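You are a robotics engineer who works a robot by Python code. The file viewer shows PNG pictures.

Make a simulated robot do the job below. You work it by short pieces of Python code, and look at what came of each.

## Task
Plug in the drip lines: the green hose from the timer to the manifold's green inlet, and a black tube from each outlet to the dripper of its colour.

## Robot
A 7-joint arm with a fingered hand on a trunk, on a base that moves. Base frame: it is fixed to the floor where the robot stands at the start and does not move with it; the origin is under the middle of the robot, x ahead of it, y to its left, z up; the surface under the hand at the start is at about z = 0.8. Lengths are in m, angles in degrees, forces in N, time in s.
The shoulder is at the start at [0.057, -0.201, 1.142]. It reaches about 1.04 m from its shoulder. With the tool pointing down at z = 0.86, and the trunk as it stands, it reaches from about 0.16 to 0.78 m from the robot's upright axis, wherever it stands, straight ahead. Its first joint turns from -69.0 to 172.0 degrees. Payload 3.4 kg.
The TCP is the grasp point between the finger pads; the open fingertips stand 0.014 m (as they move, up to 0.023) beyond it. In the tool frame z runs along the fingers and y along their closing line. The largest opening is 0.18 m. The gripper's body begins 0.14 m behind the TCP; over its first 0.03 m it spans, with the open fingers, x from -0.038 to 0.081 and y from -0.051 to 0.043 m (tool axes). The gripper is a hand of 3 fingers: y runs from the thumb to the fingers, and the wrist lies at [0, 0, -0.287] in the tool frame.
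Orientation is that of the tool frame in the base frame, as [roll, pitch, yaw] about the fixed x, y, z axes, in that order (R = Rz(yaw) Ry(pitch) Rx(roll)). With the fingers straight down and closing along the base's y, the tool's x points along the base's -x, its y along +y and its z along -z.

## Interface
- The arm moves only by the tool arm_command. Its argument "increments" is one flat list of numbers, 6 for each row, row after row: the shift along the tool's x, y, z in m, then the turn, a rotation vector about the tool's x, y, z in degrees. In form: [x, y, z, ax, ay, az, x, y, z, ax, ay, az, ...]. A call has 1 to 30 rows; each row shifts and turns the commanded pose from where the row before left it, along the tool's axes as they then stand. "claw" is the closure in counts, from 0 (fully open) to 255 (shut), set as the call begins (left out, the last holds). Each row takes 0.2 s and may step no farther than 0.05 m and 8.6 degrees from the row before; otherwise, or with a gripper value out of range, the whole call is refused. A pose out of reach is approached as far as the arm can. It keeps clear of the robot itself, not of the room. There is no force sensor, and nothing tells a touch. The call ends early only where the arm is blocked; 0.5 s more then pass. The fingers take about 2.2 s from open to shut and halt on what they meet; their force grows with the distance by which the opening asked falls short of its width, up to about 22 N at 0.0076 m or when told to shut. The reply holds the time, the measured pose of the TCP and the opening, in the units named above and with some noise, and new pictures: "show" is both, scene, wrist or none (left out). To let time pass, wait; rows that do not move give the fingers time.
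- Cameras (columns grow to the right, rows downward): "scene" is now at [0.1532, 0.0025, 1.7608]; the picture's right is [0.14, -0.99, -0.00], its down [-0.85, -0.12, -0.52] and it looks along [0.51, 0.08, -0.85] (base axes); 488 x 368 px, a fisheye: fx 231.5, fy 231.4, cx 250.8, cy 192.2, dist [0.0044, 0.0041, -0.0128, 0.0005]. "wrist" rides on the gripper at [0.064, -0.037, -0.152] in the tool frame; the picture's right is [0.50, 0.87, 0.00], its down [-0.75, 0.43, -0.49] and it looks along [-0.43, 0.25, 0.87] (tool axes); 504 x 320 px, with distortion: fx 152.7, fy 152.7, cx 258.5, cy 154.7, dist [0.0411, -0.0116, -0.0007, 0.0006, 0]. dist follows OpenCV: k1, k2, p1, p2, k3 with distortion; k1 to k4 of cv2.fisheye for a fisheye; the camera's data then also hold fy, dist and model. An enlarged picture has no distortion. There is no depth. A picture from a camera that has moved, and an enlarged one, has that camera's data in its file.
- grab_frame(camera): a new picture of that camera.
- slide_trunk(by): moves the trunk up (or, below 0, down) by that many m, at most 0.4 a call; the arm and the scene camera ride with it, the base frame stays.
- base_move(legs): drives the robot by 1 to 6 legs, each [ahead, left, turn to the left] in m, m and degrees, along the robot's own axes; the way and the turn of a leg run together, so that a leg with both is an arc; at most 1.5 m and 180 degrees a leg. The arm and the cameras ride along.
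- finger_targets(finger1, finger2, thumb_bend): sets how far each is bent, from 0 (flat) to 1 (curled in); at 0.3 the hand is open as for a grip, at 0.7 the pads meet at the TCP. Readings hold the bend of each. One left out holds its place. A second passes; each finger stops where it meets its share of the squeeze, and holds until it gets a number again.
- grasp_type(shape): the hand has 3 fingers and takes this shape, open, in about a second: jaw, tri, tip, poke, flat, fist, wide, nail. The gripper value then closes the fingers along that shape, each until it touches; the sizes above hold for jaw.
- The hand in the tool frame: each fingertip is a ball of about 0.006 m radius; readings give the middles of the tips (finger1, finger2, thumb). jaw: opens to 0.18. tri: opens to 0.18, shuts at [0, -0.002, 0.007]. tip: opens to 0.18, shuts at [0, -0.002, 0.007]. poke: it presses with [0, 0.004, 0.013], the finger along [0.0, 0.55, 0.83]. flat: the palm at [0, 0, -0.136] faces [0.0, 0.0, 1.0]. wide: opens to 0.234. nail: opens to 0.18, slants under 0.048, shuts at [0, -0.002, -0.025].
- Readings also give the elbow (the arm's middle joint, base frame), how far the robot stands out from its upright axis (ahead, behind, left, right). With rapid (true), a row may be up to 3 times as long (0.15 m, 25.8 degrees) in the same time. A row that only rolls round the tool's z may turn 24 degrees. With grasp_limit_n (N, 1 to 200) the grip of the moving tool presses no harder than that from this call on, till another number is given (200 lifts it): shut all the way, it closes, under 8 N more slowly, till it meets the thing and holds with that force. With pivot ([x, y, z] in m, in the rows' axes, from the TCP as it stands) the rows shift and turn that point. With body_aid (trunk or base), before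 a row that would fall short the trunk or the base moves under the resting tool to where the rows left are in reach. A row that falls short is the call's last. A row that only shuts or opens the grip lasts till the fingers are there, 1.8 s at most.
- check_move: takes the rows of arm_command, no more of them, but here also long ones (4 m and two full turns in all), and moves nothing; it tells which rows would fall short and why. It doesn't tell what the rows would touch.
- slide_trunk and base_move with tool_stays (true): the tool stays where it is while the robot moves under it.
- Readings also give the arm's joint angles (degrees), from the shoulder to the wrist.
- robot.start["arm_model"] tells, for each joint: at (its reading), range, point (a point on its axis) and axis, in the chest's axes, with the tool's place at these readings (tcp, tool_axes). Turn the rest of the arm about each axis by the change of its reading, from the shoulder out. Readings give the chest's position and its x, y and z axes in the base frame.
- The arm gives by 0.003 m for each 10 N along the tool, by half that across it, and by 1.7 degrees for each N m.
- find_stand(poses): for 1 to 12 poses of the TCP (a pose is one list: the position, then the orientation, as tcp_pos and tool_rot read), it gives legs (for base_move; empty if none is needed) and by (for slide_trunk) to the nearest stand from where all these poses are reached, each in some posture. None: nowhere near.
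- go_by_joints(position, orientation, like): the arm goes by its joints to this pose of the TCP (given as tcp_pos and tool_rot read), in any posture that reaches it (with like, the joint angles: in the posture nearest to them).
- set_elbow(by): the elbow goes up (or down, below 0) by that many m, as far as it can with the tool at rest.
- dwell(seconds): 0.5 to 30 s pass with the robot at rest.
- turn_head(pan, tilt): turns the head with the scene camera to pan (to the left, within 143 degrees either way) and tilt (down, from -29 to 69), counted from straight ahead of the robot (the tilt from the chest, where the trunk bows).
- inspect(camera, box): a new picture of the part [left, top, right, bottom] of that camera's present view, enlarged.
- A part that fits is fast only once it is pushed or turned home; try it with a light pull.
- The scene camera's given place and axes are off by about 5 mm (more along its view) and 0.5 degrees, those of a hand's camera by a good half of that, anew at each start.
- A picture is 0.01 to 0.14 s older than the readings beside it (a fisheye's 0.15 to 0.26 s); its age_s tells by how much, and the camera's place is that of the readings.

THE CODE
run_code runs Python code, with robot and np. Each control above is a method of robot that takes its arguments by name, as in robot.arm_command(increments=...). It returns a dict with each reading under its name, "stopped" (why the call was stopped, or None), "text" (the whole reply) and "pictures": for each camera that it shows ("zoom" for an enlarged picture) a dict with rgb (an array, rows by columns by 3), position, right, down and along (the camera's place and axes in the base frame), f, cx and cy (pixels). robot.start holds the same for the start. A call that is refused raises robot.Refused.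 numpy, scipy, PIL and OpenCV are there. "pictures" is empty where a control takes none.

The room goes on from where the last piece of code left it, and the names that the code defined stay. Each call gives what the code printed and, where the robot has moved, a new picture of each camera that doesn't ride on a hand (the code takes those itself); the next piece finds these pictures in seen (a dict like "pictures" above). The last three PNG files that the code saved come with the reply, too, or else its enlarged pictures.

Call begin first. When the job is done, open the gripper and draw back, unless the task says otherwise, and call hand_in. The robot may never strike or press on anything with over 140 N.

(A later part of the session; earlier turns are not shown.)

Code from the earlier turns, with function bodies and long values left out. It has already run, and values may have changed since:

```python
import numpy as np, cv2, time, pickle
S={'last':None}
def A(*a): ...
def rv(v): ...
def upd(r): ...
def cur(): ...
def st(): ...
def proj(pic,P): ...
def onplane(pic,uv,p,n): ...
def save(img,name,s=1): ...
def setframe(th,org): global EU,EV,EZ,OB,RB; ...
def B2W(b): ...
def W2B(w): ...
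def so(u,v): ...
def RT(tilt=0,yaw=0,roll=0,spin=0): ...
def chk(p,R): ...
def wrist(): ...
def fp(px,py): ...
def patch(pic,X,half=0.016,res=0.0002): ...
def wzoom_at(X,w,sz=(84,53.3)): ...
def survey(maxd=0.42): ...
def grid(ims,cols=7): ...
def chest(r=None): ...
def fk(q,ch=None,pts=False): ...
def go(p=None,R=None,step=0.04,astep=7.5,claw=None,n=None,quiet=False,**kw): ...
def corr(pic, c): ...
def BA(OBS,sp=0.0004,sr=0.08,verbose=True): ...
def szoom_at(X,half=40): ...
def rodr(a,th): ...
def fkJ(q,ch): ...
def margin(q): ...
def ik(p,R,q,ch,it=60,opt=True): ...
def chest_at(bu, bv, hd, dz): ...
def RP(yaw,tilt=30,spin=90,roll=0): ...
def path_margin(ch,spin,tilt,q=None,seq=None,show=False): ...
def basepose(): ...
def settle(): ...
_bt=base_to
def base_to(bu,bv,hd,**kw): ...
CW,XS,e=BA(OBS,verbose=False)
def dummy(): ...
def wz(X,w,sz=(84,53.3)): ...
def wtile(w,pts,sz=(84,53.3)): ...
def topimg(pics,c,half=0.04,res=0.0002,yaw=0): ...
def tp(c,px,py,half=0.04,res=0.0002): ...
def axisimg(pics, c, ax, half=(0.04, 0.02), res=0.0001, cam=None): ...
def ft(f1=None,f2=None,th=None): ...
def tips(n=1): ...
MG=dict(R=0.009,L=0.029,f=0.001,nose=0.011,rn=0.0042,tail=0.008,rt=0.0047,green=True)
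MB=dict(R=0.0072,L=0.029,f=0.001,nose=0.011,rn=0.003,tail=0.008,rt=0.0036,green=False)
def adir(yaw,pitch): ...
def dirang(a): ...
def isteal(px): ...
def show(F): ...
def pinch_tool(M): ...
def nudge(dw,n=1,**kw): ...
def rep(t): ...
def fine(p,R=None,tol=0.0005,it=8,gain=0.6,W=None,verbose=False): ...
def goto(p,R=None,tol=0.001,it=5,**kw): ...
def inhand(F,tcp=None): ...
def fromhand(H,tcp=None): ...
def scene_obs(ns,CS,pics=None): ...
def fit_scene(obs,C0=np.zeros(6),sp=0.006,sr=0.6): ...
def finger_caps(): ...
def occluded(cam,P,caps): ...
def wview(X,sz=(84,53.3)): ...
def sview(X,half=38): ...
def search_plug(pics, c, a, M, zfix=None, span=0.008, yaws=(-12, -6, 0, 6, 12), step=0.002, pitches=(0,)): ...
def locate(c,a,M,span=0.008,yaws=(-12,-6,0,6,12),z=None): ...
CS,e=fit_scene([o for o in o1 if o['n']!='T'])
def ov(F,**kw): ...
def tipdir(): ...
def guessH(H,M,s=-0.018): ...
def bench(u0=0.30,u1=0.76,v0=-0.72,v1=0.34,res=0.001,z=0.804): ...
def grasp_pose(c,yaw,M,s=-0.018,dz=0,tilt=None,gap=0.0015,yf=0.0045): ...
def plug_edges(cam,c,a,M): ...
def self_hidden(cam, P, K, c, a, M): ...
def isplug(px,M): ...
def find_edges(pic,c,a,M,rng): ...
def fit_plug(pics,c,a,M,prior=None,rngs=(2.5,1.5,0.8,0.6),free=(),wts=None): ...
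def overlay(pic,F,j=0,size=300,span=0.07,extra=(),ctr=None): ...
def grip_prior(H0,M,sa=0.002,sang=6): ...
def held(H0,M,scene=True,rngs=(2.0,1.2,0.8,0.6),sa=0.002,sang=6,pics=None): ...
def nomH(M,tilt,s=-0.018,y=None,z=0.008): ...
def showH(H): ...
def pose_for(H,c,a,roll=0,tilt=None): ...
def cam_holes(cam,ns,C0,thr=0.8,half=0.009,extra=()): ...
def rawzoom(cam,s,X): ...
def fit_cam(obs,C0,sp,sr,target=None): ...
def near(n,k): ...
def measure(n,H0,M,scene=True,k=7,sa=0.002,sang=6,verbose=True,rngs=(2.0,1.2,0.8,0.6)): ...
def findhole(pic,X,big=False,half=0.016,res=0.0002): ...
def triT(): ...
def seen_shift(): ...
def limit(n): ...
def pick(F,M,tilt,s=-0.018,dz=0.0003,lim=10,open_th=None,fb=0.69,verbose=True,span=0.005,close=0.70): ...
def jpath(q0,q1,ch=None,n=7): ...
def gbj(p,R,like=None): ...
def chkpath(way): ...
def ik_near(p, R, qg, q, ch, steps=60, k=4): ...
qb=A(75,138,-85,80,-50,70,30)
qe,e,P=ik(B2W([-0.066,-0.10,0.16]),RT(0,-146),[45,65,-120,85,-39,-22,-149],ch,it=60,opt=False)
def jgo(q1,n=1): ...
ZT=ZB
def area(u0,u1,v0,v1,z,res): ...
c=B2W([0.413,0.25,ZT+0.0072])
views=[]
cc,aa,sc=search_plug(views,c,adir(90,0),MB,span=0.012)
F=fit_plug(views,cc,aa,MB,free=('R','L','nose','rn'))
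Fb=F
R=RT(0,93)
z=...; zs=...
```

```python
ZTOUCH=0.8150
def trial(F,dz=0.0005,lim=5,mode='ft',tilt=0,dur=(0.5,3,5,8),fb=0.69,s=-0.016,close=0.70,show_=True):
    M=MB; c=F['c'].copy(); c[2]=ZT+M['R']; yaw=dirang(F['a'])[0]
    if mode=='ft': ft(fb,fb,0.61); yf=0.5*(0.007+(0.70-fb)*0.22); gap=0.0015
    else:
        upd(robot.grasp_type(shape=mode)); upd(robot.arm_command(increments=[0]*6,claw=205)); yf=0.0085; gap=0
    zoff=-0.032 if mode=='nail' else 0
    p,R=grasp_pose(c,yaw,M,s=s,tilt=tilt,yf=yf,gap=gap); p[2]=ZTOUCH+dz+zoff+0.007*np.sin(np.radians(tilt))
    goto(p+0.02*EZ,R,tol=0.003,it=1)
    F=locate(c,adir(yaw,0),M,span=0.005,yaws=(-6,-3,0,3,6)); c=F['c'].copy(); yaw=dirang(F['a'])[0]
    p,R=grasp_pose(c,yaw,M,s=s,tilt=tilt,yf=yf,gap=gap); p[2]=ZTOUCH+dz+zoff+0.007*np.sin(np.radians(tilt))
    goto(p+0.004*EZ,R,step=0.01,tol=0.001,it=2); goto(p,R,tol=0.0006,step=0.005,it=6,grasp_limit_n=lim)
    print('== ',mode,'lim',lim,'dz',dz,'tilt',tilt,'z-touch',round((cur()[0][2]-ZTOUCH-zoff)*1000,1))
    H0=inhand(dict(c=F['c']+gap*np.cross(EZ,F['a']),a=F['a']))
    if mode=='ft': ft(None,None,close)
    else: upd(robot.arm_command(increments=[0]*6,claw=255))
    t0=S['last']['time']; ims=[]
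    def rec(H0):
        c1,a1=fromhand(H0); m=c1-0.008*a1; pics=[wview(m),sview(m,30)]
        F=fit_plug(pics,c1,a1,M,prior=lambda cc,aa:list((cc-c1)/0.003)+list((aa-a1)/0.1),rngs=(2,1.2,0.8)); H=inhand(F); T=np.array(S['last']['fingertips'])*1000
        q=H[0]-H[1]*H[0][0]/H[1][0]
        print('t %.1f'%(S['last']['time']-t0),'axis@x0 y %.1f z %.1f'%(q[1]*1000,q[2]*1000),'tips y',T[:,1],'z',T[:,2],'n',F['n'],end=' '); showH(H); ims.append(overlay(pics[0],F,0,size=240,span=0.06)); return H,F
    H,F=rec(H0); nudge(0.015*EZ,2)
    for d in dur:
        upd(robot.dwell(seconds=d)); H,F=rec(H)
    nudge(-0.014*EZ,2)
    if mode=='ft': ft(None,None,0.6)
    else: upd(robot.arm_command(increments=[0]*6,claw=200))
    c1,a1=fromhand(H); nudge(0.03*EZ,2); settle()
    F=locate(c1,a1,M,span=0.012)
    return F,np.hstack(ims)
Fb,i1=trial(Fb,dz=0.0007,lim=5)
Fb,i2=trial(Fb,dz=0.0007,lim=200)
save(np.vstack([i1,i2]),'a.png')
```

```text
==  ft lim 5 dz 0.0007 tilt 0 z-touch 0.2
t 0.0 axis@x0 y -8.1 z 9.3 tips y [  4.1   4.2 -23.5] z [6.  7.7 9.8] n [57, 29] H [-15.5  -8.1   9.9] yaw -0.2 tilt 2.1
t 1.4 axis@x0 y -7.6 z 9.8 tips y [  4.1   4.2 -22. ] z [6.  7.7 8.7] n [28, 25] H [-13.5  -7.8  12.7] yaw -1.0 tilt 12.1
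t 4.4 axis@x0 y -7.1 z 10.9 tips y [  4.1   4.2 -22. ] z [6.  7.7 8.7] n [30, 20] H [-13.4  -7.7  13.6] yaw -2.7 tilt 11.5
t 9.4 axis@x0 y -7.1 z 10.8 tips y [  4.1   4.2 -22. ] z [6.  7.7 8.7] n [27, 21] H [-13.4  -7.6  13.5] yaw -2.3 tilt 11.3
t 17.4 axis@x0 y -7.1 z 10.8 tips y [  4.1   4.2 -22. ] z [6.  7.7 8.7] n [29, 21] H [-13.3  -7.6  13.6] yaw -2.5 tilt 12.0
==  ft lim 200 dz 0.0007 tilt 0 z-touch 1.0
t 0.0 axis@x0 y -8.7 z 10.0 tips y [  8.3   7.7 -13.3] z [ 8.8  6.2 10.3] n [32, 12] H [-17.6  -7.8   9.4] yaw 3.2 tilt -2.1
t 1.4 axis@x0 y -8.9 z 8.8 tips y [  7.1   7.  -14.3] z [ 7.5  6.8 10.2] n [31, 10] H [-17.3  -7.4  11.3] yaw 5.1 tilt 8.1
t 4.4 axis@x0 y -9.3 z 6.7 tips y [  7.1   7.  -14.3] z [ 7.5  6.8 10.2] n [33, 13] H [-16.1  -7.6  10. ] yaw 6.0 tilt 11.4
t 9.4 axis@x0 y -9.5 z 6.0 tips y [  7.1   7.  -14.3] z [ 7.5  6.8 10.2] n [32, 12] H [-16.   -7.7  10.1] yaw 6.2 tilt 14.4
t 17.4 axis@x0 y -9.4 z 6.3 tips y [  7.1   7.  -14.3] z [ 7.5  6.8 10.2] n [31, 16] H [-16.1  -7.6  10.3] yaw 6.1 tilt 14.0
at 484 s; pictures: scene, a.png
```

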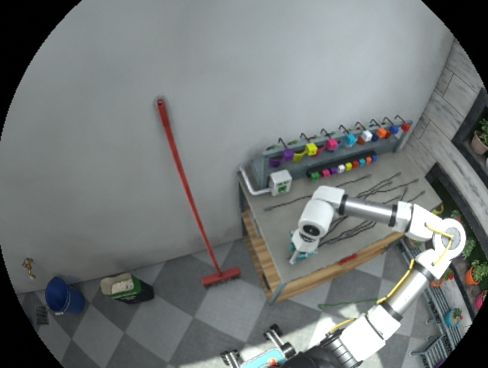

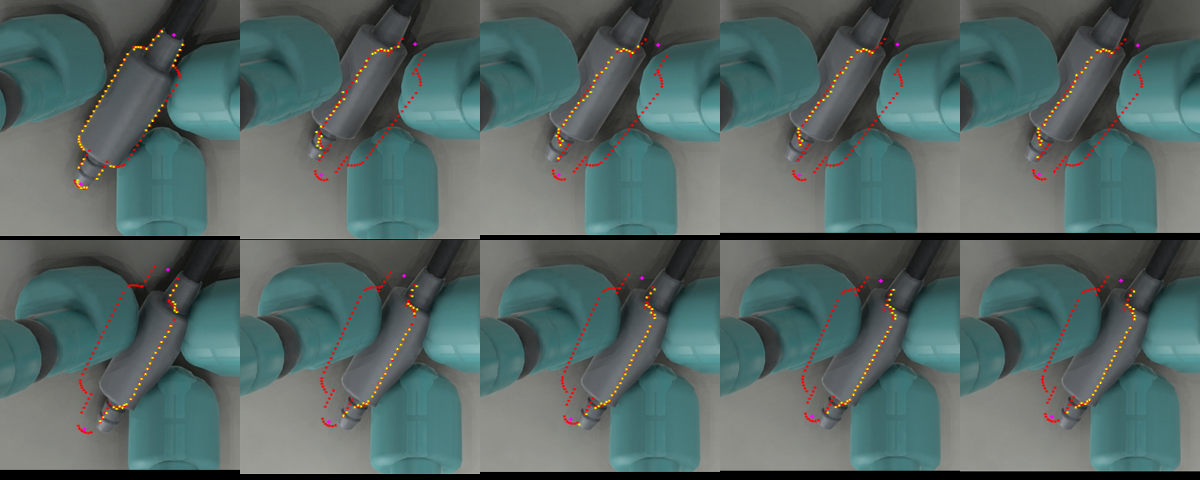

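```python
lib7=r'''
def plugmap(pic,M):
    key='pm%d'%M['green']
    if key not in pic:
        g=cv2.GaussianBlur(pic['rgb'].astype(np.float32),(0,0),1.3); s=g.mean(2)+12
        if M['green']: p=np.clip(((g[...,1]-np.maximum(g[...,0],g[...,2]))/s-0.12)/0.08,-1,1)
        else:
            p=np.clip(((g[...,2]-g[...,1])/s-0.01)/0.025,-1,1); p[(g.max(2)-g.min(2))/s>0.3]=-1; p[s<12+30]=np.minimum(p[s<12+30],0)
        t=isteal(g); p[t]=0; pic[key]=p; pic['teal']=t
    return pic[key]
def score_poses(pics,cs,a,M):
    tot=np.zeros(len(cs)); c0=cs.mean(0)
    for p in pics:
        pm=plugmap(p,M); H,W=pm.shape; P,N,K=plug_edges(p['position'],c0,a,M); keep=~self_hidden(p['position'],P,K,c0,a,M); P=P[keep];N=N[keep]
        for off,sg in((-0.0008,1),(0.0008,-1),(-0.002,0.5),(0.002,-0.5)):
            uv=proj(p,((P+N*off)[None]+(cs-c0)[:,None]).reshape(-1,3)).round().astype(int)
            ok=(uv[:,0]>=0)&(uv[:,0]<W)&(uv[:,1]>=0)&(uv[:,1]<H)
            tot+=sg*(pm[uv[:,1].clip(0,H-1),uv[:,0].clip(0,W-1)]*ok).reshape(len(cs),-1).sum(1)/80
    return tot
def search_held(pics,H0,M,d=np.zeros(3),xs=3,ys=3,zs=3,yaws=(-6,-3,0,3,6),tilts=(-12,-8,-4,0,4,8,12),w=0.012):
    p,R=cur(); T=np.array(S['last']['fingertips']); y0=(T[0,1]+T[1,1]+2*T[2,1])/4
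    a0=H0[1]; q0=H0[0]-a0*H0[0][0]/a0[0]; s0=(H0[0]-q0)@a0; q0=A(0,y0,q0[2])
    yw0=np.degrees(np.arcsin(a0[1])); t0=np.degrees(np.arctan2(a0[2],-a0[0]))
    G=np.array([(x,y,z) for x in np.arange(-xs,xs+.1,1) for y in np.arange(-ys,ys+.1,0.75) for z in np.arange(-zs,zs+.1,1.5)]); best=(-99,)
    for dy in yaws:
        for dt in tilts:
            y,t=np.radians([yw0+dy,t0+dt]); a=A(-np.cos(t)*np.cos(y),np.sin(y),np.sin(t)*np.cos(y))
            C=q0+(s0+G[:,:1]/1000)*a+G*A(0,1,1)/1000
            sc=score_poses(pics,C@R.T+p+d,R@a,M)-w*((G[:,0]/2)**2+(G[:,1]/1)**2+(G[:,2]/2)**2+(dy/3)**2+(dt/6)**2)
            j=int(np.argmax(sc))
            if sc[j]>best[0]: best=(sc[j],C[j],a)
    return (best[1],best[2]),best[0]
def held(H0,M,scene=True,sa=0.003,sang=10,pics=None,**kw):
    c,a=fromhand(H0); m=c-0.008*a
    if pics is None: pics=[wview(m)]+([sview(m,30)] if scene else [])
    H1,sc=search_held(pics[:1],H0,M,**kw); c,a=fromhand(H1)
    F=fit_plug(pics,c,a,M,rngs=(1.2,0.8,0.6),prior=grip_prior(H0,M,sa,sang)); F['H']=inhand(F); F['sc']=sc; return F
def locate(c,a,M,span=0.008,yaws=(-12,-6,0,6,12),z=None):
    z=wview(c-0.01*a) if z is None else z; c=c.copy(); c[2]=ZT+M['R']; gs=np.arange(-span,span+1e-9,0.001); D=np.array([x*EU+y*EV for x in gs for y in gs]); best=(-99,)
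    for dy in yaws:
        aa=adir(dirang(a)[0]+dy,0); sc=score_poses([z],c+D,aa,M); j=int(np.argmax(sc))
        if sc[j]>best[0]: best=(sc[j],c+D[j],aa)
    F=fit_plug([z],best[1],best[2],M,prior=lambda c,a:[(c[2]-ZT-M['R'])/0.0005,dirang(a)[1]/1.0],rngs=(1.2,0.8,0.6)); F['pic']=z; F['sc']=best[0]; return F
'''
open('lib7.py','w').write(lib7); exec(lib7)
def trial(F,dz=0.0005,lim=200,mode='ft',tilt=0,dur=(0.5,4,8,8),fb=0.69,s=-0.016,close=0.70,lift=0.03):
    M=MB; c=F['c'].copy(); c[2]=ZT+M['R']; yaw=dirang(F['a'])[0]
    if mode=='ft': ft(fb,fb,0.61); yf=0.5*(0.007+(0.70-fb)*0.22); gap=0.0015
    else:
        upd(robot.grasp_type(shape=mode)); upd(robot.arm_command(increments=[0]*6,claw=205)); yf=0.0085; gap=0
    zoff=-0.032 if mode=='nail' else 0; zt=ZTOUCH+zoff+0.007*np.sin(np.radians(tilt))-0.0072*(1-np.cos(np.radians(tilt)))
    p,R=grasp_pose(c,yaw,M,s=s,tilt=tilt,yf=yf,gap=gap); p[2]=zt+dz
    goto(p+0.02*EZ,R,tol=0.003,it=1)
    F=locate(c,adir(yaw,0),M,span=0.005,yaws=(-6,-3,0,3,6)); c=F['c'].copy(); yaw=dirang(F['a'])[0]
    p,R=grasp_pose(c,yaw,M,s=s,tilt=tilt,yf=yf,gap=gap); p[2]=zt+dz
    goto(p+0.004*EZ,R,step=0.01,tol=0.001,it=2); goto(p,R,tol=0.0006,step=0.005,it=6,grasp_limit_n=lim)
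    print('== ',mode,'lim',lim,'dz',dz,'tilt',tilt,'z-touch',round((cur()[0][2]-zt)*1000,1))
    H0=inhand(F); showH(H0)
    if mode=='ft': ft(None,None,close)
    else: upd(robot.arm_command(increments=[0]*6,claw=255))
    t0=S['last']['time']; ims=[]
    def rec(H0):
        F=held(H0,M,ys=4.5); H=F['H']; T=np.array(S['last']['fingertips'])*1000
        q=H[0]-H[1]*H[0][0]/H[1][0]
        print('t %.1f'%(S['last']['time']-t0),'y %.1f z %.1f'%(q[1]*1000,q[2]*1000),'tips y',T[:,1],'z',T[:,2],'n',F['n'],'sc %.2f'%F['sc'],end=' '); showH(H); ims.append(overlay(F['pics'][0],F,0,size=240,span=0.06)); return H,F
    H,F=rec(H0); nudge(lift*EZ,2)
    for d in dur:
        upd(robot.dwell(seconds=d)); H,F=rec(H)
    S['Fl']=F
    nudge(-(lift-0.002)*EZ,2)
    if mode=='ft': ft(None,None,0.6)
    else: upd(robot.arm_command(increments=[0]*6,claw=200))
    c1,a1=fromhand(H); nudge(0.03*EZ,2); settle()
    F=locate(c1,a1,M,span=0.012)
    return F,np.hstack(ims)
Fb=locate(Fb['c'],Fb['a'],MB); show(Fb)
Fb,i1=trial(Fb,dz=0.001,tilt=0)
Fb,i2=trial(Fb,dz=0.0005,tilt=14)
save(np.vstack([i1,i2]),'a.png')
```

```text
c [0.4185 0.2492 0.8081] ang [90.02 -0.75] n [64] rms 0.82 sd [0.06 0.12 0.29 0.16 0.6 ] []
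==  ft lim 200 dz 0.001 tilt 0 z-touch 1.5
H [-16.9 -10.    9.3] yaw -0.2 tilt 1.3
t 0.0 y -3.1 z 10.1 tips y [  7.3   7.6 -13.4] z [9.4 8.6 9.4] n [35, 17] sc 1.34 H [-16.6  -3.2  10.8] yaw -0.3 tilt 2.3
t 1.5 y -2.9 z 14.9 tips y [  6.    7.2 -13.4] z [8.1 6.3 9.4] n [30, 18] sc 1.16 H [-16.8  -1.8  14.3] yaw 3.7 tilt -1.8
t 5.5 y -2.4 z 18.0 tips y [  6.    7.2 -13.4] z [8.1 6.3 9.4] n [31, 8] sc 1.30 H [-18.4  -1.3  16.9] yaw 3.5 tilt -3.6
t 13.5 y -2.1 z 19.2 tips y [  6.    7.2 -13.4] z [8.1 6.3 9.4] n [33, 12] sc 1.34 H [-19.6  -0.8  18.9] yaw 3.9 tilt -1.0
t 21.5 y -2.1 z 20.7 tips y [  6.    7.2 -13.4] z [8.1 6.3 9.4] n [32, 15] sc 1.47 H [-20.   -0.7  19.8] yaw 3.9 tilt -2.7
==  ft lim 200 dz 0.0005 tilt 14 z-touch 0.0
H [-15.4  -9.2  13.8] yaw -0.1 tilt 14.5
t 0.0 y -3.4 z 11.8 tips y [  7.    7.4 -13.2] z [7.9 7.6 9.5] n [25, 20] sc 1.08 H [-16.4  -2.2  17. ] yaw 4.2 tilt 17.4
t 1.6 y -2.9 z 13.3 tips y [  7.    7.2 -13.4] z [7.9 8.6 8.8] n [24, 27] sc 1.04 H [-15.7  -2.   17.2] yaw 3.0 tilt 13.9
t 5.6 y -2.9 z 13.4 tips y [  7.    7.2 -13.4] z [7.9 8.6 8.8] n [28, 25] sc 1.10 H [-15.6  -2.   17.3] yaw 3.1 tilt 13.8
t 13.6 y -2.2 z 16.2 tips y [  7.    7.2 -13.4] z [7.9 8.6 8.8] n [29, 10] sc 1.10 H [-17.   -1.5  19.8] yaw 2.3 tilt 11.8
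t 21.6 y -2.0 z 16.8 tips y [  7.    7.2 -13.4] z [7.9 8.6 8.8] n [25, 13] sc 1.19 H [-17.8  -1.2  21.3] yaw 2.5 tilt 14.2
at 553 s; pictures: scene, a.png
```

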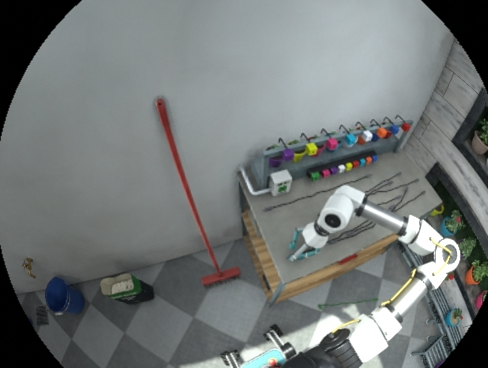

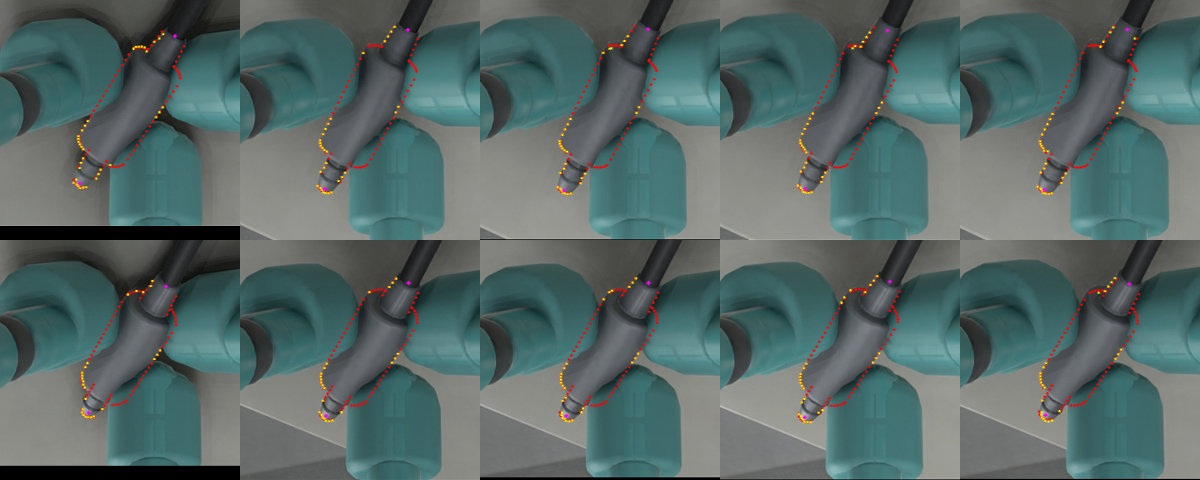

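```python
ZT=0.8002
r=go(B2W([0.36,0.1,1.0]),RT(0,0)); ft(0.70,0.70,0.64)
w=corr(wrist(),CW); wk=wz(cur()[0]+cur()[1]@A(0.03,0.017,-0.035),w,(150,95)); wk['tcp']=cur(); save(wk['rgb'],'a.png',2)
r=go(B2W([0.33,0.02,1.0]),RT(0,0))
r=base_to(-0.28,0.33,10)
r=go(B2W([0.06,-0.30,0.92]),RT(0,0))
r=upd(robot.slide_trunk(by=-0.15)); st()
jpath(S['last']['joint angles'],qb,n=4)
```

```text
base [-0.2812  0.3272 10.13  ]
t 567.0 p [0.1038, -0.2866, 0.7701] rot [179.9, 0.0, -171.3] w 0.0092 q [83.4, 147.7, -71.6, 95.5, -57.4, 81.8, 51.6] base [-0.3283, 0.2801, 19.0] trunk [-0.003, 0.539]
[ 83. 148. -72.  96. -57.  82.  52.] tcp [ 0.06 -0.29  0.77] elbow [-0.25 -0.1   1.09] wrist [ 0.05 -0.29  1.06]
[ 81. 144. -76.  90. -55.  78.  44.] tcp [ 0.06 -0.33  0.75] elbow [-0.23 -0.12  1.09] wrist [ 0.06 -0.33  1.04]
[ 78. 141. -81.  85. -52.  74.  37.] tcp [ 0.06 -0.36  0.72] elbow [-0.2  -0.13  1.09] wrist [ 0.06 -0.36  1.01]
[ 75. 138. -85.  80. -50.  70.  30.] tcp [ 0.05 -0.4   0.7 ] elbow [-0.18 -0.14  1.09] wrist [ 0.05 -0.39  0.98]
at 567 s; pictures: scene, a.png
```

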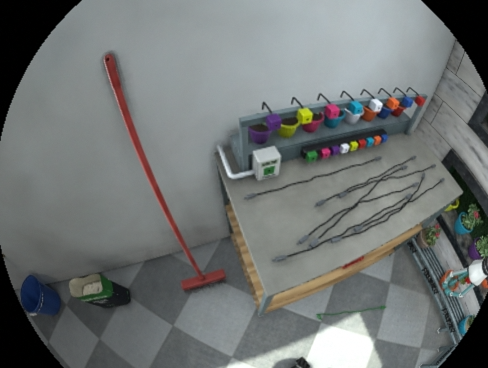

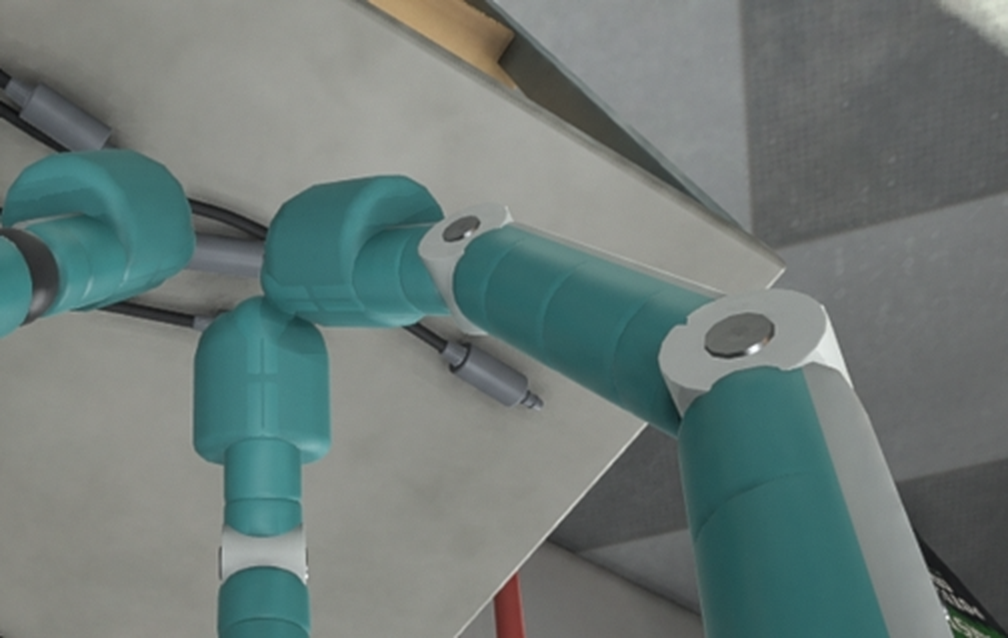

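```python
p,R=wk['tcp']; e1=A(np.cos(np.pi/6),0.5,0); n1=A(0.5,-np.cos(np.pi/6),0)
for nm,uv,off in [('DIP',(461,228),0.0068),('PIP',(740,335),0.0078)]:
    X=R.T@(onplane(wk,A(*uv)/2,p+R@(n1*off),R@n1)-p); print(nm,'radial',round(X@e1,4),'z',round(X[2],4))
r=upd(robot.turn_head(pan=-60,tilt=62))
save(area(-0.2,0.4,-0.65,0.15,0.009,0.0012),'o.png')
s=corr(seen['scene'],CS)
ok=jgo(qb,1) and jgo(qe,3)
```

```text
DIP radial 0.034 z -0.0196
PIP radial 0.0512 z -0.0675
t 569.6 p [0.1106, -0.3823, 0.6959] rot [-179.5, -1.0, -163.9] w 0.0092 q [74.1, 139.1, -85.1, 81.2, -48.8, 69.6, 29.5] base [-0.3284, 0.2803, 19.0] trunk [-0.003, 0.539]
t 571.6 p [0.1581, -0.3328, 0.4679] rot [179.5, -1.8, -93.3] w 0.0092 q [64.7, 120.1, -97.0, 87.6, -45.8, 37.8, -33.1] base [-0.3283, 0.2801, 19.0] trunk [-0.003, 0.539]
t 574.3 p [0.0995, -0.2288, 0.2745] rot [178.4, 0.0, -24.5] w 0.0092 q [56.4, 99.6, -107.8, 91.8, -49.0, 8.4, -90.7] base [-0.3283, 0.28, 19.0] trunk [-0.003, 0.539]
t 576.3 p [-0.0355, -0.1038, 0.1655] rot [180.0, -0.6, 43.3] w 0.0092 q [53.0, 79.3, -125.8, 97.2, -43.3, -23.9, -156.7] base [-0.3283, 0.28, 19.0] trunk [-0.003, 0.539]
at 576 s; pictures: scene, o.png
```

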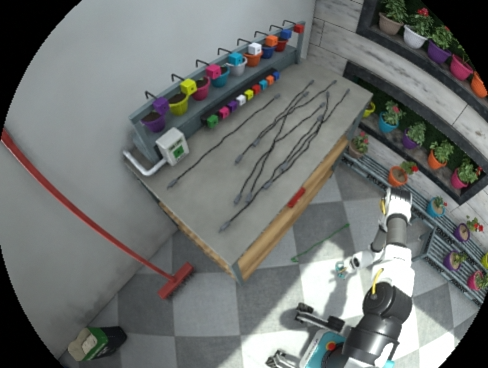

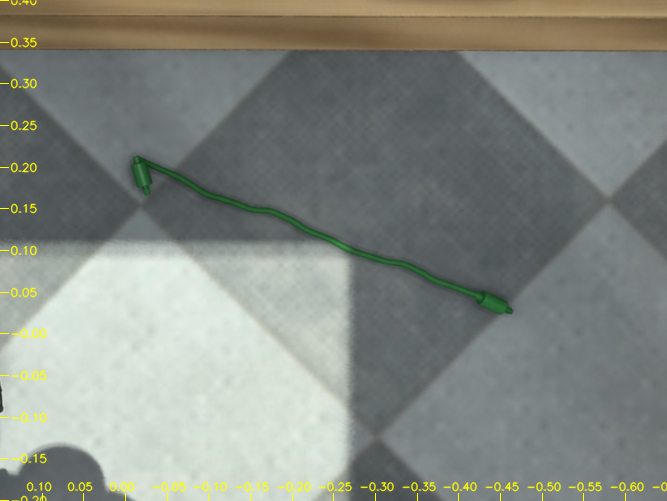

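```python
r=base_to(-0.275,-0.07,10); st()
ft(0.685,0.685,0.59)
R=RT(0,-113); chk(B2W([0.0,-0.42,0.012]),R)
r=goto(B2W([0.0,-0.42,0.06]),R,tol=0.003); st()
ZB=ZT; ZT=0.002
c=B2W([0.031,-0.455,0.011]); Fg=locate(c,adir(-113,0),MG,span=0.014,yaws=range(-16,17,8),z=wview(c-0.01*adir(-113,0),(120,76))); show(Fg); ZT=ZB
r=goto(B2W([-0.005,-0.42,0.024]),R,step=0.015); z0_=cur()[0][2]
for i in range(9):
    r=nudge(-0.0018*EZ); p,R1=cur(); print(i,round(z0_-0.0018*(i+1),4),round(p[2],4),np.array(r['fingertips'])[:,2],r['stopped'])
    if p[2]-(z0_-0.0018*(i+1))>0.0045: break
r=nudge(0.04*EZ,2); save(overlay(Fg['pic'],Fg),'a.png')
```

```text
base [-0.265  -0.0752 10.43  ]
t 580.8 p [0.0389, -0.5025, 0.1628] rot [-180.0, -0.6, 43.2] w 0.0092 q [53.0, 79.3, -125.7, 97.0, -43.4, -23.6, -156.4] base [-0.2543, -0.1147, 19.3] trunk [-0.005, 0.538]
every row is in reach
t 588.0 p [0.0639, -0.4171, 0.0567] rot [-179.5, -0.9, 75.6] w 0.0223 q [67.2, 54.5, -146.2, 83.0, -35.6, -26.9, -174.0] base [-0.2543, -0.1145, 19.3] trunk [-0.005, 0.538]
c [ 0.0328 -0.4528  0.0115] ang [-114.53   -1.4 ] n [42] rms 0.66 sd [0.11 0.27 0.45 0.44 0.67] []
0 0.0218 0.0217 [0.0075 0.0079 0.0076] None
1 0.02 0.0206 [0.0075 0.0079 0.0076] None
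2 0.0182 0.0191 [0.0075 0.0079 0.0076] None
3 0.0164 0.0169 [0.0075 0.0079 0.0076] None
4 0.0146 0.0159 [0.0075 0.0079 0.0076] None
5 0.0128 0.0139 [0.0073 0.0075 0.0076] None
6 0.011 0.0135 [0.0073 0.0065 0.0065] None
7 0.0092 0.013 [0.0073 0.0065 0.0065] None
8 0.0074 0.0141 [0.0068 0.0067 0.0065] None
at 596 s; pictures: scene, a.png
```

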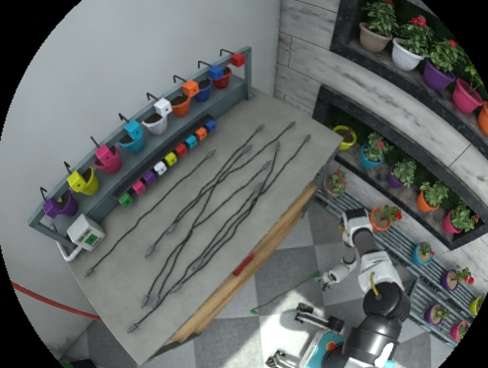

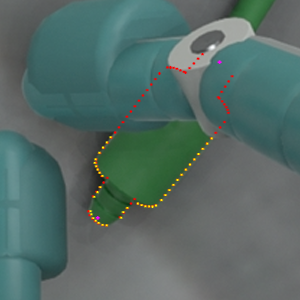

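```python
ZFT=0.0138
def chest_for(bu,bv,hd,down_left):
    # chest from trunk travel left (down), fitted on readings
    xs=[0.003,0.153,0.25,0.352]; fw=np.interp(down_left,xs,[0.170,0.085,0.037,-0.012]); pit=np.interp(down_left,xs,[33.7,15.7,7.2,0])
    Rz=RB@rv([0,0,hd]); return B2W([bu,bv,0])+Rz@A(fw,-0.004,0.893+down_left),Rz@rv([0,pit,0])
def plan(q,way,nsub=4,verbose=True,opt=True):
    out=[]; prev=None
    for b,tilt,yaw,chs in way:
        for s in (np.linspace(0,1,nsub+1)[1:] if prev else [1]):
            pb=A(*b) if not prev else A(*prev[0])*(1-s)+s*A(*b); tl=tilt if not prev else prev[1]*(1-s)+s*tilt; yw=yaw if not prev else prev[2]*(1-s)+s*yaw
            cc=chs if not prev else A(*prev[3])*(1-s)+s*A(*chs)
            q,e,P=ik(B2W(pb),RT(tl,yw),q,chest_for(*cc),it=16 if prev else 40,opt=opt)
        prev=(b,tilt,yaw,chs); out.append(q.copy())
        if verbose: print(b,tilt,yaw,q.round(),'e %.3f m %.0f'%(e,margin(q)),'elb',W2B(P[3]).round(2),'wr',W2B(P[5]).round(2))
    return out
b1=(-0.265,-0.075,10.4,0.005); b2=(-0.265,-0.075,10.4,0.35); b3=(-0.265,0.30,10.4,0.35)
way=[((0.04,-0.44,0.017),0,-114,b1),((0.04,-0.43,0.10),25,-114,b1),((0.03,-0.43,0.22),50,-114,b1),((0.03,-0.43,0.56),70,-114,b2),((0.03,-0.055,0.56),70,-114,b3),
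 ((0.10,-0.25,0.70),75,-90,b3),((0.16,-0.42,0.90),75,-60,b3),((0.22,-0.45,1.15),75,-30,b3),((0.28,-0.35,1.36),75,0,b3),((0.30,-0.1,1.38),75,45,b3)]
for q0 in ([40,50,-100,80,-30,-25,150],[40,50,-100,80,150,25,-30],[0,35,-30,80,-150,25,-100]):
    print(q0); plan(np.array(q0,float),way)
dummy()
```

```text
[40, 50, -100, 80, -30, -25, 150]
(0.04, -0.44, 0.017) 0 -114 [ 20.  54. -70.  78.   7. -23. 107.] e 0.000 m 65 elb [-0.04 -0.54  0.64] wr [ 0.04 -0.44  0.3 ]
(0.04, -0.43, 0.1) 25 -114 [ 24.  53. -68.  98.  17. -70. 100.] e 0.000 m 45 elb [-0.03 -0.53  0.64] wr [ 0.09 -0.32  0.36]
(0.03, -0.43, 0.22) 50 -114 [  44.   52.  -88.  110.   35. -105.  112.] e 0.000 m 10 elb [ 0.05 -0.51  0.63] wr [ 0.12 -0.23  0.4 ]
(0.03, -0.43, 0.56) 70 -114 [  44.   23. -120.   66.   71. -104.  102.] e 0.000 m 11 elb [ 0.04 -0.35  0.97] wr [ 0.14 -0.18  0.66]
(0.03, -0.055, 0.56) 70 -114 [  44.   23. -119.   66.   71. -104.  101.] e 0.000 m 11 elb [0.04 0.02 0.97] wr [0.14 0.19 0.66]
(0.1, -0.25, 0.7) 75 -90 [  47.   55. -118.   96.   33. -112.   86.] e 0.000 m 3 elb [-0.   -0.16  1.07] wr [0.1  0.03 0.77]
(0.16, -0.42, 0.9) 75 -60 [ 23.  99. -89. 112. -11. -81.  63.] e 0.000 m 32 elb [-0.16 -0.28  1.27] wr [ 0.02 -0.18  0.97]
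(0.22, -0.45, 1.15) 75 -30 [ 43. 130. -86. 106. -44. -24.  72.] e 0.000 m 17 elb [-0.32 -0.23  1.41] wr [-0.02 -0.31  1.22]
(0.28, -0.35, 1.36) 75 0 [ 85. 117. -64.  87. -60.  41.  63.] e 0.000 m 30 elb [-0.31 -0.27  1.27] wr [ 0.   -0.35  1.43]
(0.3, -0.1, 1.38) 75 45 [ 89. 101. -65.  87. -35.  62.  39.] e 0.000 m 46 elb [-0.2  -0.28  1.26] wr [ 0.1  -0.3   1.45]
[40, 50, -100, 80, 150, 25, -30]
(0.04, -0.44, 0.017) 0 -114 [  76.   39. -147.   79.  164.   25.   -4.] e 0.057 m 0 elb [ 0.18 -0.43  0.64] wr [ 0.06 -0.43  0.3 ]
(0.04, -0.43, 0.1) 25 -114 [  71.   54. -113.  109.  164.   71.  -66.] e 0.387 m 0 elb [ 0.15 -0.5   0.68] wr [ 0.07 -0.28  0.4 ]
(0.03, -0.43, 0.22) 50 -114 [   2.    2.    8.  110.  142.  103. -154.] e 0.000 m 12 elb [-0.21 -0.29  0.54] wr [ 0.12 -0.23  0.4 ]
(0.03, -0.43, 0.56) 70 -114 [   6.   -8.   15.   66.  108.  103. -152.] e 0.000 m 12 elb [-0.16 -0.22  0.87] wr [ 0.14 -0.18  0.66]
(0.03, -0.055, 0.56) 70 -114 [   6.   -9.   18.   66.  106.  102. -153.] e 0.000 m 13 elb [-0.16  0.17  0.87] wr [0.14 0.19 0.66]
(0.1, -0.25, 0.7) 75 -90 [ -11.   29.   -4.   98.  135.  105. -169.] e 0.000 m 3 elb [-0.22 -0.08  0.91] wr [0.1  0.03 0.77]
(0.16, -0.42, 0.9) 75 -60 [ -57.   58.   38.  117.  164.   73. -172.] e 0.020 m 0 elb [-0.3  -0.25  1.12] wr [ 0.02 -0.18  0.97]
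(0.22, -0.45, 1.15) 75 -30 [ -66.   38.   96.  123.  164.   29. -172.] e 0.363 m 0 elb [-0.43 -0.2   1.13] wr [-0.1  -0.31  1.24]
(0.28, -0.35, 1.36) 75 0 [-30.  68.  84. 108.  79. -69. -87.] e 0.000 m 36 elb [-0.21 -0.27  1.14] wr [ 0.   -0.35  1.43]
(0.3, -0.1, 1.38) 75 45 [   0.   76.   55.  104.  116.  -76. -107.] e 0.000 m 39 elb [-0.14 -0.27  1.18] wr [ 0.1  -0.3   1.45]
[0, 35, -30, 80, -150, 25, -100]
(0.04, -0.44, 0.017) 0 -114 [  25.   55.  -62.   68. -132.   20. -118.] e 0.000 m 32 elb [-0.01 -0.54  0.65] wr [ 0.04 -0.44  0.3 ]
(0.04, -0.43, 0.1) 25 -114 [  47.   56.  -83.   88. -146.   63.  -87.] e 0.000 m 18 elb [ 0.07 -0.52  0.66] wr [ 0.09 -0.32  0.36]
(0.03, -0.43, 0.22) 50 -114 [  73.   48. -112.   94. -128.   91.  -73.] e 0.000 m 24 elb [ 0.17 -0.47  0.67] wr [ 0.12 -0.23  0.4 ]
(0.03, -0.43, 0.56) 70 -114 [  45.   19. -117.   42. -114.  100. -101.] e 0.000 m 15 elb [ 0.05 -0.33  0.97] wr [ 0.14 -0.18  0.66]
(0.03, -0.055, 0.56) 70 -114 [  45.   20. -116.   42. -114.  100. -101.] e 0.000 m 15 elb [0.05 0.05 0.97] wr [0.14 0.19 0.66]
(0.1, -0.25, 0.7) 75 -90 [  63.   48. -129.   82. -137.  103. -104.] e 0.000 m 12 elb [ 0.06 -0.12  1.1 ] wr [0.1  0.03 0.77]
(0.16, -0.42, 0.9) 75 -60 [  42.   99.  -85.  117. -164.   83. -139.] e 0.126 m 0 elb [-0.17 -0.28  1.27] wr [ 0.01 -0.15  0.99]
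(0.22, -0.45, 1.15) 75 -30 [  54.  129.  -72.  111. -164.   22. -172.] e 0.002 m 0 elb [-0.34 -0.24  1.38] wr [-0.02 -0.31  1.22]
(0.28, -0.35, 1.36) 75 0 [  28.  143.  -48.   92. -155.  -26. -164.] e 0.000 m 4 elb [-0.29 -0.16  1.52] wr [ 0.   -0.35  1.43]
(0.3, -0.1, 1.38) 75 45 [  23.  133.  -28.   90. -160.  -56. -168.] e 0.000 m 4 elb [-0.24 -0.19  1.49] wr [ 0.1  -0.3   1.45]
at 596 s; pictures: d.png
```

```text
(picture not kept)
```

```python
def pick(F,M,tilt,s=-0.018,dz=0.0,lim=200,open_th=None,fb=0.69,verbose=True,span=0.005,close=0.70,ztouch=None,gap=0.0015):
    ztouch=ZTOUCH if ztouch is None else ztouch; t=np.radians(tilt); rf=0.007+(0.70-fb)*0.2
    zt=ztouch+max(M['R']-0.006+dz,0.866*rf*np.sin(t)+0.0004)-0.0072*(1-np.cos(t))
    c=F['c'].copy(); yaw=dirang(F['a'])[0]
    ft(fb,fb,open_th or (0.59 if M['green'] else 0.612)); yf=0.5*rf
    p,R=grasp_pose(c,yaw,M,s=s,tilt=tilt,yf=yf,gap=gap); p[2]=zt
    r=goto(p+0.022*EZ,R,step=0.03,tol=0.003,it=1)
    if not r['ok']: return None
    F=locate(c,adir(yaw,0),M,span=span,yaws=(-6,-3,0,3,6))
    if verbose: show(F)
    S['Fpick']=F
    if F['n'][0]<28 or F['sc']<0.9: print('plug not found well',F['sc']); return None
    c=F['c'].copy(); yaw=dirang(F['a'])[0]
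    p,R=grasp_pose(c,yaw,M,s=s,tilt=tilt,yf=yf,gap=gap); p[2]=zt
    r=goto(p+0.004*EZ,R,step=0.01,tol=0.001,it=2); r=goto(p,R,tol=0.0007,step=0.005,it=6,grasp_limit_n=lim)
    e=R.T@(cur()[0]-p)
    if verbose: print('pick err tool mm',(e*1000).round(1),'dz',round((cur()[0]-p)[2]*1000,1))
    if np.linalg.norm(e)>0.003: print('pick: not at the place'); return None
    F['H']=inhand(F)
    ft(None,None,close)
    if verbose: print(S['last']['bend'],S['last']['fingertips'],S['last']['time'])
    return F
def gap_now():
    T=np.array(S['last']['fingertips']); return (T[0,1]+T[1,1])/2-T[2,1]
r=nudge(0.05*EZ,2)
q1,e,P=ik(B2W([0.035,-0.44,0.10]),RT(0,-114),A(20,58,-70,88,7,-23,107),chest(),it=30,opt=False); print(q1.round(),e)
ok=jgo(q1,2)
ZB=ZT; ZT=0.0
Fp=pick(Fg,MG,0,s=-0.015,fb=0.685,ztouch=ZFT); ZT=ZB
im=[overlay(S['Fpick']['pic'],S['Fpick'])]
if Fp is not None:
    H=Fp['H']; showH(H); F=held(H,MG,scene=False,ys=4); showH(F['H']); im+=ov(F); H=F['H']
    r=go(B2W([0.04,-0.43,0.10]),RT(25,-114),step=0.03); st(); F=held(H,MG,scene=False); showH(F['H']); im+=ov(F); H=F['H']; print(gap_now())
    r=go(B2W([0.03,-0.43,0.20]),RT(45,-114),step=0.03); st(); F=held(H,MG,scene=False); showH(F['H']); im+=ov(F); H=F['H']; print(gap_now())
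save(np.hstack(im),'a.png')
```

```text
[ 13.  67. -67.  97.   3. -29. 113.] 2.867666718128163e-16
t 600.1 p [0.0414, -0.3724, 0.0588] rot [177.8, 1.1, -108.3] w 0.0227 q [38.1, 59.9, -104.1, 90.4, -13.8, -29.2, -33.4] base [-0.2543, -0.1145, 19.3] trunk [-0.005, 0.538]
t 603.5 p [0.1025, -0.4302, 0.0992] rot [180.0, 0.1, 75.0] w 0.0227 q [10.5, 66.1, -62.9, 98.1, 3.7, -30.5, 110.4] base [-0.2543, -0.1145, 19.3] trunk [-0.005, 0.538]
c [ 0.0331 -0.4536  0.0111] ang [-114.74   -1.84] n [75] rms 0.97 sd [0.04 0.11 0.24 0.16 0.53] []
pick err tool mm [0.5 1.2 1.4] dz -1.4
[0.67, 0.67, 0.67] [[0.0087, 0.0081, 0.0078], [-0.01, 0.0083, 0.0082], [-0.0003, -0.0181, 0.0101]] 612.3
H [-15.5 -12.8   4.4] yaw 0.1 tilt 1.9
H [-14.1  -7.2   5.2] yaw 0.4 tilt 4.9
t 613.6 p [0.1053, -0.4169, 0.1001] rot [179.9, 24.9, 74.7] w 0.0122 q [25.8, 53.9, -70.8, 99.3, 17.8, -70.5, 102.0] base [-0.2543, -0.1145, 19.3] trunk [-0.005, 0.538]
H [-14.9  -5.6   6.5] yaw 1.0 tilt 1.6
0.0251
t 615.2 p [0.0965, -0.4221, 0.1977] rot [179.9, 45.0, 74.7] w 0.0122 q [31.2, 51.3, -72.2, 108.8, 25.2, -103.0, 104.4] base [-0.2543, -0.1145, 19.3] trunk [-0.005, 0.538]
H [-13.9  -6.7   6. ] yaw 1.1 tilt 0.8
0.0251
at 615 s; pictures: scene, a.png
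```

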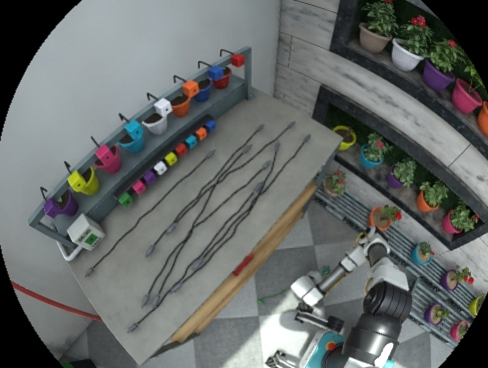

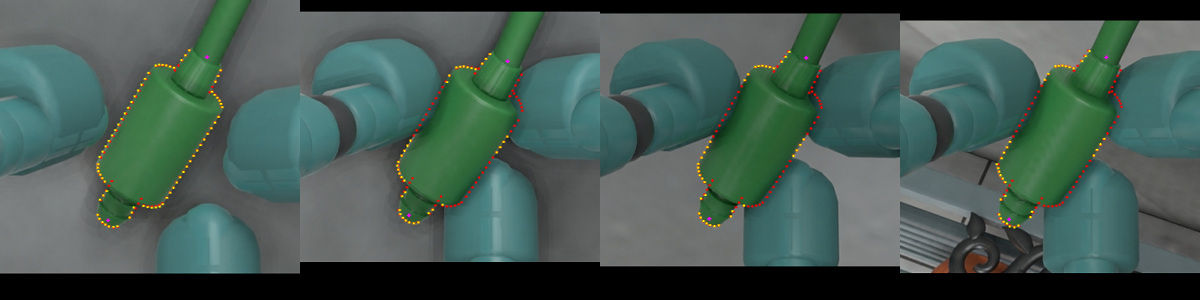

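```python
way=[((0.03,-0.43,0.56),60,-114,b2),((0.03,-0.055,0.56),60,-114,b3),((0.10,-0.25,0.72),65,-90,b3),((0.16,-0.42,0.92),72,-60,b3),((0.20,-0.45,1.15),75,-30,b3),((0.24,-0.35,1.38),75,0,b3),((0.28,-0.12,1.40),75,45,b3)]
im=[]
def gripcheck(M=MG):
    global H
    F=held(H,M,scene=False); H=F['H']; showH(H); print('gap',round(gap_now(),4),'sc %.2f'%F['sc'],S['last']['time']); im.append(overlay(F['pics'][0],F,size=240)); return F['sc']>0.6 and gap_now()>0.022
r=upd(robot.slide_trunk(by=0.345)); st()
qs=plan(np.array(S['last']['joint angles']),way)
ok=gripcheck()
if ok:
    r=go(B2W([0.03,-0.43,0.56]),RT(60,-114))
    r=_bt(-0.265,0.30,10.4); ok=gripcheck()
for q in qs[2:]:
    if not ok: break
    ok=jgo(q,1) and gripcheck()
save(np.hstack(im[-5:]),'a.png')
```

```text
t 620.1 p [0.0945, -0.423, 0.5421] rot [-179.9, 44.7, 75.1] w 0.0123 q [2.5, 34.1, -48.8, 90.6, 15.0, -109.9, 78.2] base [-0.2544, -0.1145, 19.3] trunk [-0.35, 0.193]
(0.03, -0.43, 0.56) 60 -114 [  42.   33. -111.   80.   61. -102.  104.] e 0.000 m 13 elb [ 0.03 -0.41  0.99] wr [ 0.13 -0.2   0.7 ]
(0.03, -0.055, 0.56) 60 -114 [  46.   32. -116.   80.   65. -100.  105.] e 0.000 m 15 elb [ 0.04 -0.03  1.  ] wr [0.13 0.17 0.7 ]
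(0.1, -0.25, 0.72) 65 -90 [  47.   65. -112.  107.   30. -108.   81.] e 0.000 m 7 elb [-0.03 -0.2   1.11] wr [0.1  0.01 0.84]
(0.16, -0.42, 0.92) 72 -60 [ 25. 103. -89. 116.  -9. -78.  61.] e 0.000 m 28 elb [-0.18 -0.28  1.3 ] wr [ 0.02 -0.18  1.01]
(0.2, -0.45, 1.15) 75 -30 [ 46. 132. -88. 107. -48. -23.  74.] e 0.000 m 15 elb [-0.34 -0.23  1.41] wr [-0.04 -0.31  1.22]
(0.24, -0.35, 1.38) 75 0 [ 91. 120. -62.  89. -63.  48.  65.] e 0.000 m 27 elb [-0.33 -0.27  1.26] wr [-0.04 -0.35  1.45]
(0.28, -0.12, 1.4) 75 45 [ 91. 101. -63.  84. -37.  67.  40.] e 0.000 m 46 elb [-0.2  -0.28  1.26] wr [ 0.08 -0.32  1.47]
H [-11.2  -6.5   1. ] yaw -0.4 tilt -7.3
gap 0.0251 sc 1.80 620.1
base [-0.2622  0.2936 10.43  ]
H [-12.4  -6.7   5.3] yaw 1.3 tilt -0.2
gap 0.0251 sc 1.08 626.0
t 629.0 p [0.1463, -0.23, 0.7091] rot [-175.1, 65.0, 103.7] w 0.0122 q [43.8, 65.4, -107.3, 108.1, 28.5, -109.8, 80.7] base [-0.3046, 0.25, 19.3] trunk [-0.35, 0.193]
H [-13.4  -5.9   5. ] yaw 1.3 tilt -0.4
gap 0.0251 sc 1.55 629.0
t 632.4 p [0.2401, -0.3886, 0.9044] rot [-174.3, 70.8, 134.6] w 0.0121 q [25.4, 102.7, -89.2, 116.3, -8.4, -78.6, 60.5] base [-0.3046, 0.25, 19.3] trunk [-0.35, 0.193]
H [-11.5  -5.1   5.2] yaw 1.1 tilt -0.9
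gap 0.0251 sc 1.96 632.4
t 636.5 p [0.2922, -0.412, 1.1394] rot [-177.2, 73.2, 161.9] w 0.0119 q [48.8, 133.4, -88.4, 108.6, -44.7, -21.9, 69.4] base [-0.3046, 0.2499, 19.3] trunk [-0.35, 0.193]
H [-11.3  -6.7   5.6] yaw 1.4 tilt -0.1
gap 0.0251 sc 2.02 636.5
t 640.1 p [0.3242, -0.3078, 1.3633] rot [178.9, 72.9, -171.8] w 0.0119 q [63.2, 132.2, -61.9, 94.7, -25.7, 30.0, 42.5] base [-0.3046, 0.2499, 19.3] trunk [-0.35, 0.193]
stop at 1.0 [ 91. 120. -62.  89. -63.  48.  65.]
at 640 s; pictures: scene, a.png
```

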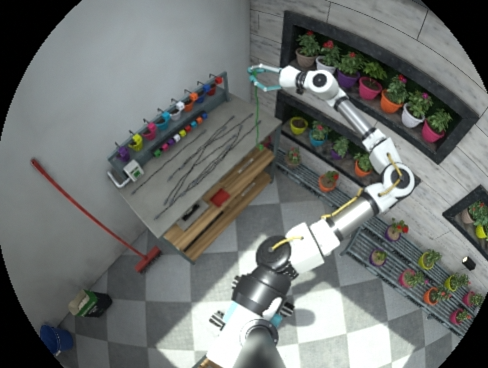

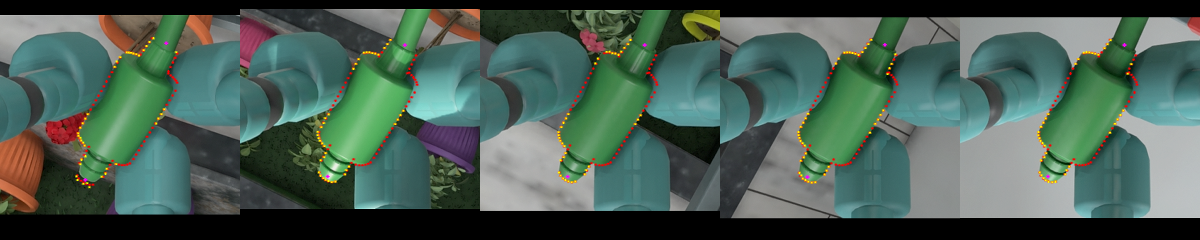

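```python
im=[]; gripcheck()
p,R=cur(); low=p+A(0,0,-0.5)
zs=sview(low,30); zw=wview(low)
print(W2B(p))
ims=[zs['rgb']]
if zw is not None: ims.append(cv2.resize(zw['rgb'],(770,488)))
save(np.hstack(ims),'a.png',0.8)
c1=(-0.01,0.2,10.4,0.35); c2=(-0.01,0.44,10.4,0.35); c3=(-0.01,0.44,10.4,0.153)
way=[((0.27,-0.354,1.38),73,0,b3),((0.27,-0.25,1.38),73,45,b3),((0.525,-0.35,1.38),73,45,c1),((0.595,-0.30,1.36),73,80,c1),((0.595,-0.29,1.30),73,90,c1),((0.595,-0.15,1.17),70,90,c1),((0.595,-0.03,1.05),55,90,c1)]
qs=plan(np.array(S['last']['joint angles']),way)
way=[((0.595,-0.29,1.30),73,90,c1),((0.595,-0.05,1.10),60,90,(-0.01,0.44,10.4,0.153)),((0.595,0.08,0.95),40,90,c3),((0.595,0.15,0.87),20,90,c3),((0.595,0.18,0.82),0,90,c3)]
qs=plan(qs[4],way)
```

```text
H [-11.8  -6.9   3.7] yaw 1.4 tilt -0.9
gap 0.0249 sc 1.96 640.1
[ 0.2729 -0.3541  1.3633]
(0.27, -0.354, 1.38) 73 0 [ 78. 118. -57.  85. -57.  44.  63.] e 0.000 m 29 elb [-0.31 -0.27  1.3 ] wr [-0.   -0.35  1.46]
(0.27, -0.25, 1.38) 73 45 [ 79.  98. -52.  58. -34.  85.  27.] e 0.000 m 30 elb [-0.18 -0.28  1.27] wr [ 0.08 -0.44  1.46]
(0.525, -0.35, 1.38) 73 45 [ 64. 102. -45.  60. -26.  82.  23.] e 0.000 m 33 elb [ 0.06 -0.38  1.29] wr [ 0.33 -0.54  1.46]
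(0.595, -0.3, 1.36) 73 80 [ 111.   59. -138.    2.   15.  115.   -6.] e 0.072 m 0 elb [ 0.26 -0.3   1.32] wr [ 0.51 -0.53  1.44]
(0.595, -0.29, 1.3) 73 90 [ 109.   58. -147.    5.   68.  115.  -10.] e 0.320 m 0 elb [ 0.27 -0.29  1.31] wr [ 0.51 -0.55  1.41]
(0.595, -0.15, 1.17) 70 90 [ 56. -23. -96.   2. -27. 115. -51.] e 0.888 m 0 elb [0.28 0.23 1.05] wr [0.55 0.44 0.93]
(0.595, -0.03, 1.05) 55 90 [ 62.  70. -63.  68. -43.  83.   2.] e 0.000 m 32 elb [ 0.24 -0.32  1.18] wr [ 0.59 -0.27  1.21]
(0.595, -0.29, 1.3) 73 90 [ 109.   57. -147.    5.   64.  115.  -11.] e 0.300 m 0 elb [ 0.27 -0.29  1.32] wr [ 0.52 -0.54  1.41]
(0.595, -0.05, 1.1) 60 90 [ 144.   63. -147.    9.   10.  115.  -18.] e 0.204 m 0 elb [ 0.32 -0.06  1.15] wr [ 0.55 -0.3   1.29]
(0.595, 0.08, 0.95) 40 90 [110.  85. -82.  72. -53. 102.   5.] e 0.000 m 13 elb [ 0.26 -0.1   1.05] wr [ 0.59 -0.1   1.17]
(0.595, 0.15, 0.87) 20 90 [101.  81. -73.  91. -72.  95.  22.] e 0.000 m 20 elb [ 0.28 -0.09  1.05] wr [0.59 0.05 1.14]
(0.595, 0.18, 0.82) 0 90 [111.  72. -87.  99. -87.  98.  38.] e 0.000 m 17 elb [ 0.34 -0.06  1.06] wr [0.59 0.18 1.11]
at 645 s; pictures: a.png
```

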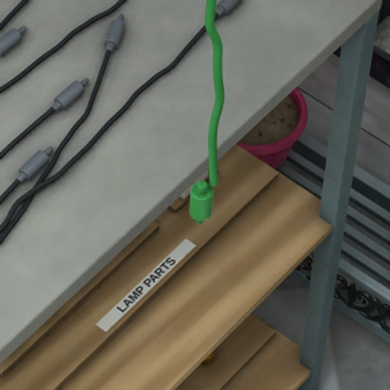

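```python
b4=(-0.265,0.30,10.4,0.25); c1=(-0.01,0.30,10.4,0.25)
way=[((0.27,-0.27,1.48),73,10,b3),((0.27,-0.27,1.38),73,10,b4),((0.525,-0.27,1.38),73,10,c1),((0.595,-0.27,1.31),73,20,c1),((0.595,-0.15,1.18),70,45,c1),((0.595,-0.04,1.06),60,75,c1),((0.595,0.07,0.94),38,90,c1),((0.595,0.13,0.87),18,90,c1),((0.595,0.16,0.82),0,90,c1)]
qs=plan(np.array(S['last']['joint angles']),way)
dummy()
```

```text
(0.27, -0.27, 1.48) 73 10 [ 67. 111. -31.  80. -59.  60.  67.] e 0.000 m 36 elb [-0.26 -0.27  1.32] wr [-0.   -0.32  1.56]
(0.27, -0.27, 1.38) 73 10 [ 87. 112. -36.  82. -63.  67.  68.] e 0.000 m 35 elb [-0.23 -0.27  1.19] wr [-0.   -0.32  1.46]
(0.525, -0.27, 1.38) 73 10 [ 89. 110. -36.  81. -65.  69.  69.] e 0.000 m 37 elb [ 0.04 -0.27  1.19] wr [ 0.25 -0.32  1.46]
(0.595, -0.27, 1.31) 73 20 [ 91. 106. -52.  75. -51.  63.  50.] e 0.000 m 41 elb [ 0.07 -0.27  1.17] wr [ 0.34 -0.36  1.39]
(0.595, -0.15, 1.18) 70 45 [ 89. 107. -73.  84. -26.  63.  22.] e 0.000 m 40 elb [ 0.07 -0.27  1.16] wr [ 0.4  -0.34  1.28]
(0.595, -0.04, 1.06) 60 75 [ 72.  91. -65.  77. -30.  80.   6.] e 0.000 m 35 elb [ 0.18 -0.26  1.15] wr [ 0.53 -0.28  1.2 ]
(0.595, 0.07, 0.94) 38 90 [ 76.  76. -66.  83. -59.  82.  15.] e 0.000 m 33 elb [ 0.26 -0.23  1.11] wr [ 0.59 -0.11  1.17]
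(0.595, 0.13, 0.87) 18 90 [ 88.  66. -80.  91. -79.  81.  34.] e 0.000 m 34 elb [ 0.32 -0.19  1.12] wr [0.59 0.04 1.14]
(0.595, 0.16, 0.82) 0 90 [ 97.  53. -95.  91. -90.  85.  48.] e 0.000 m 30 elb [ 0.38 -0.13  1.14] wr [0.59 0.16 1.11]
at 645 s; pictures: d.png
```

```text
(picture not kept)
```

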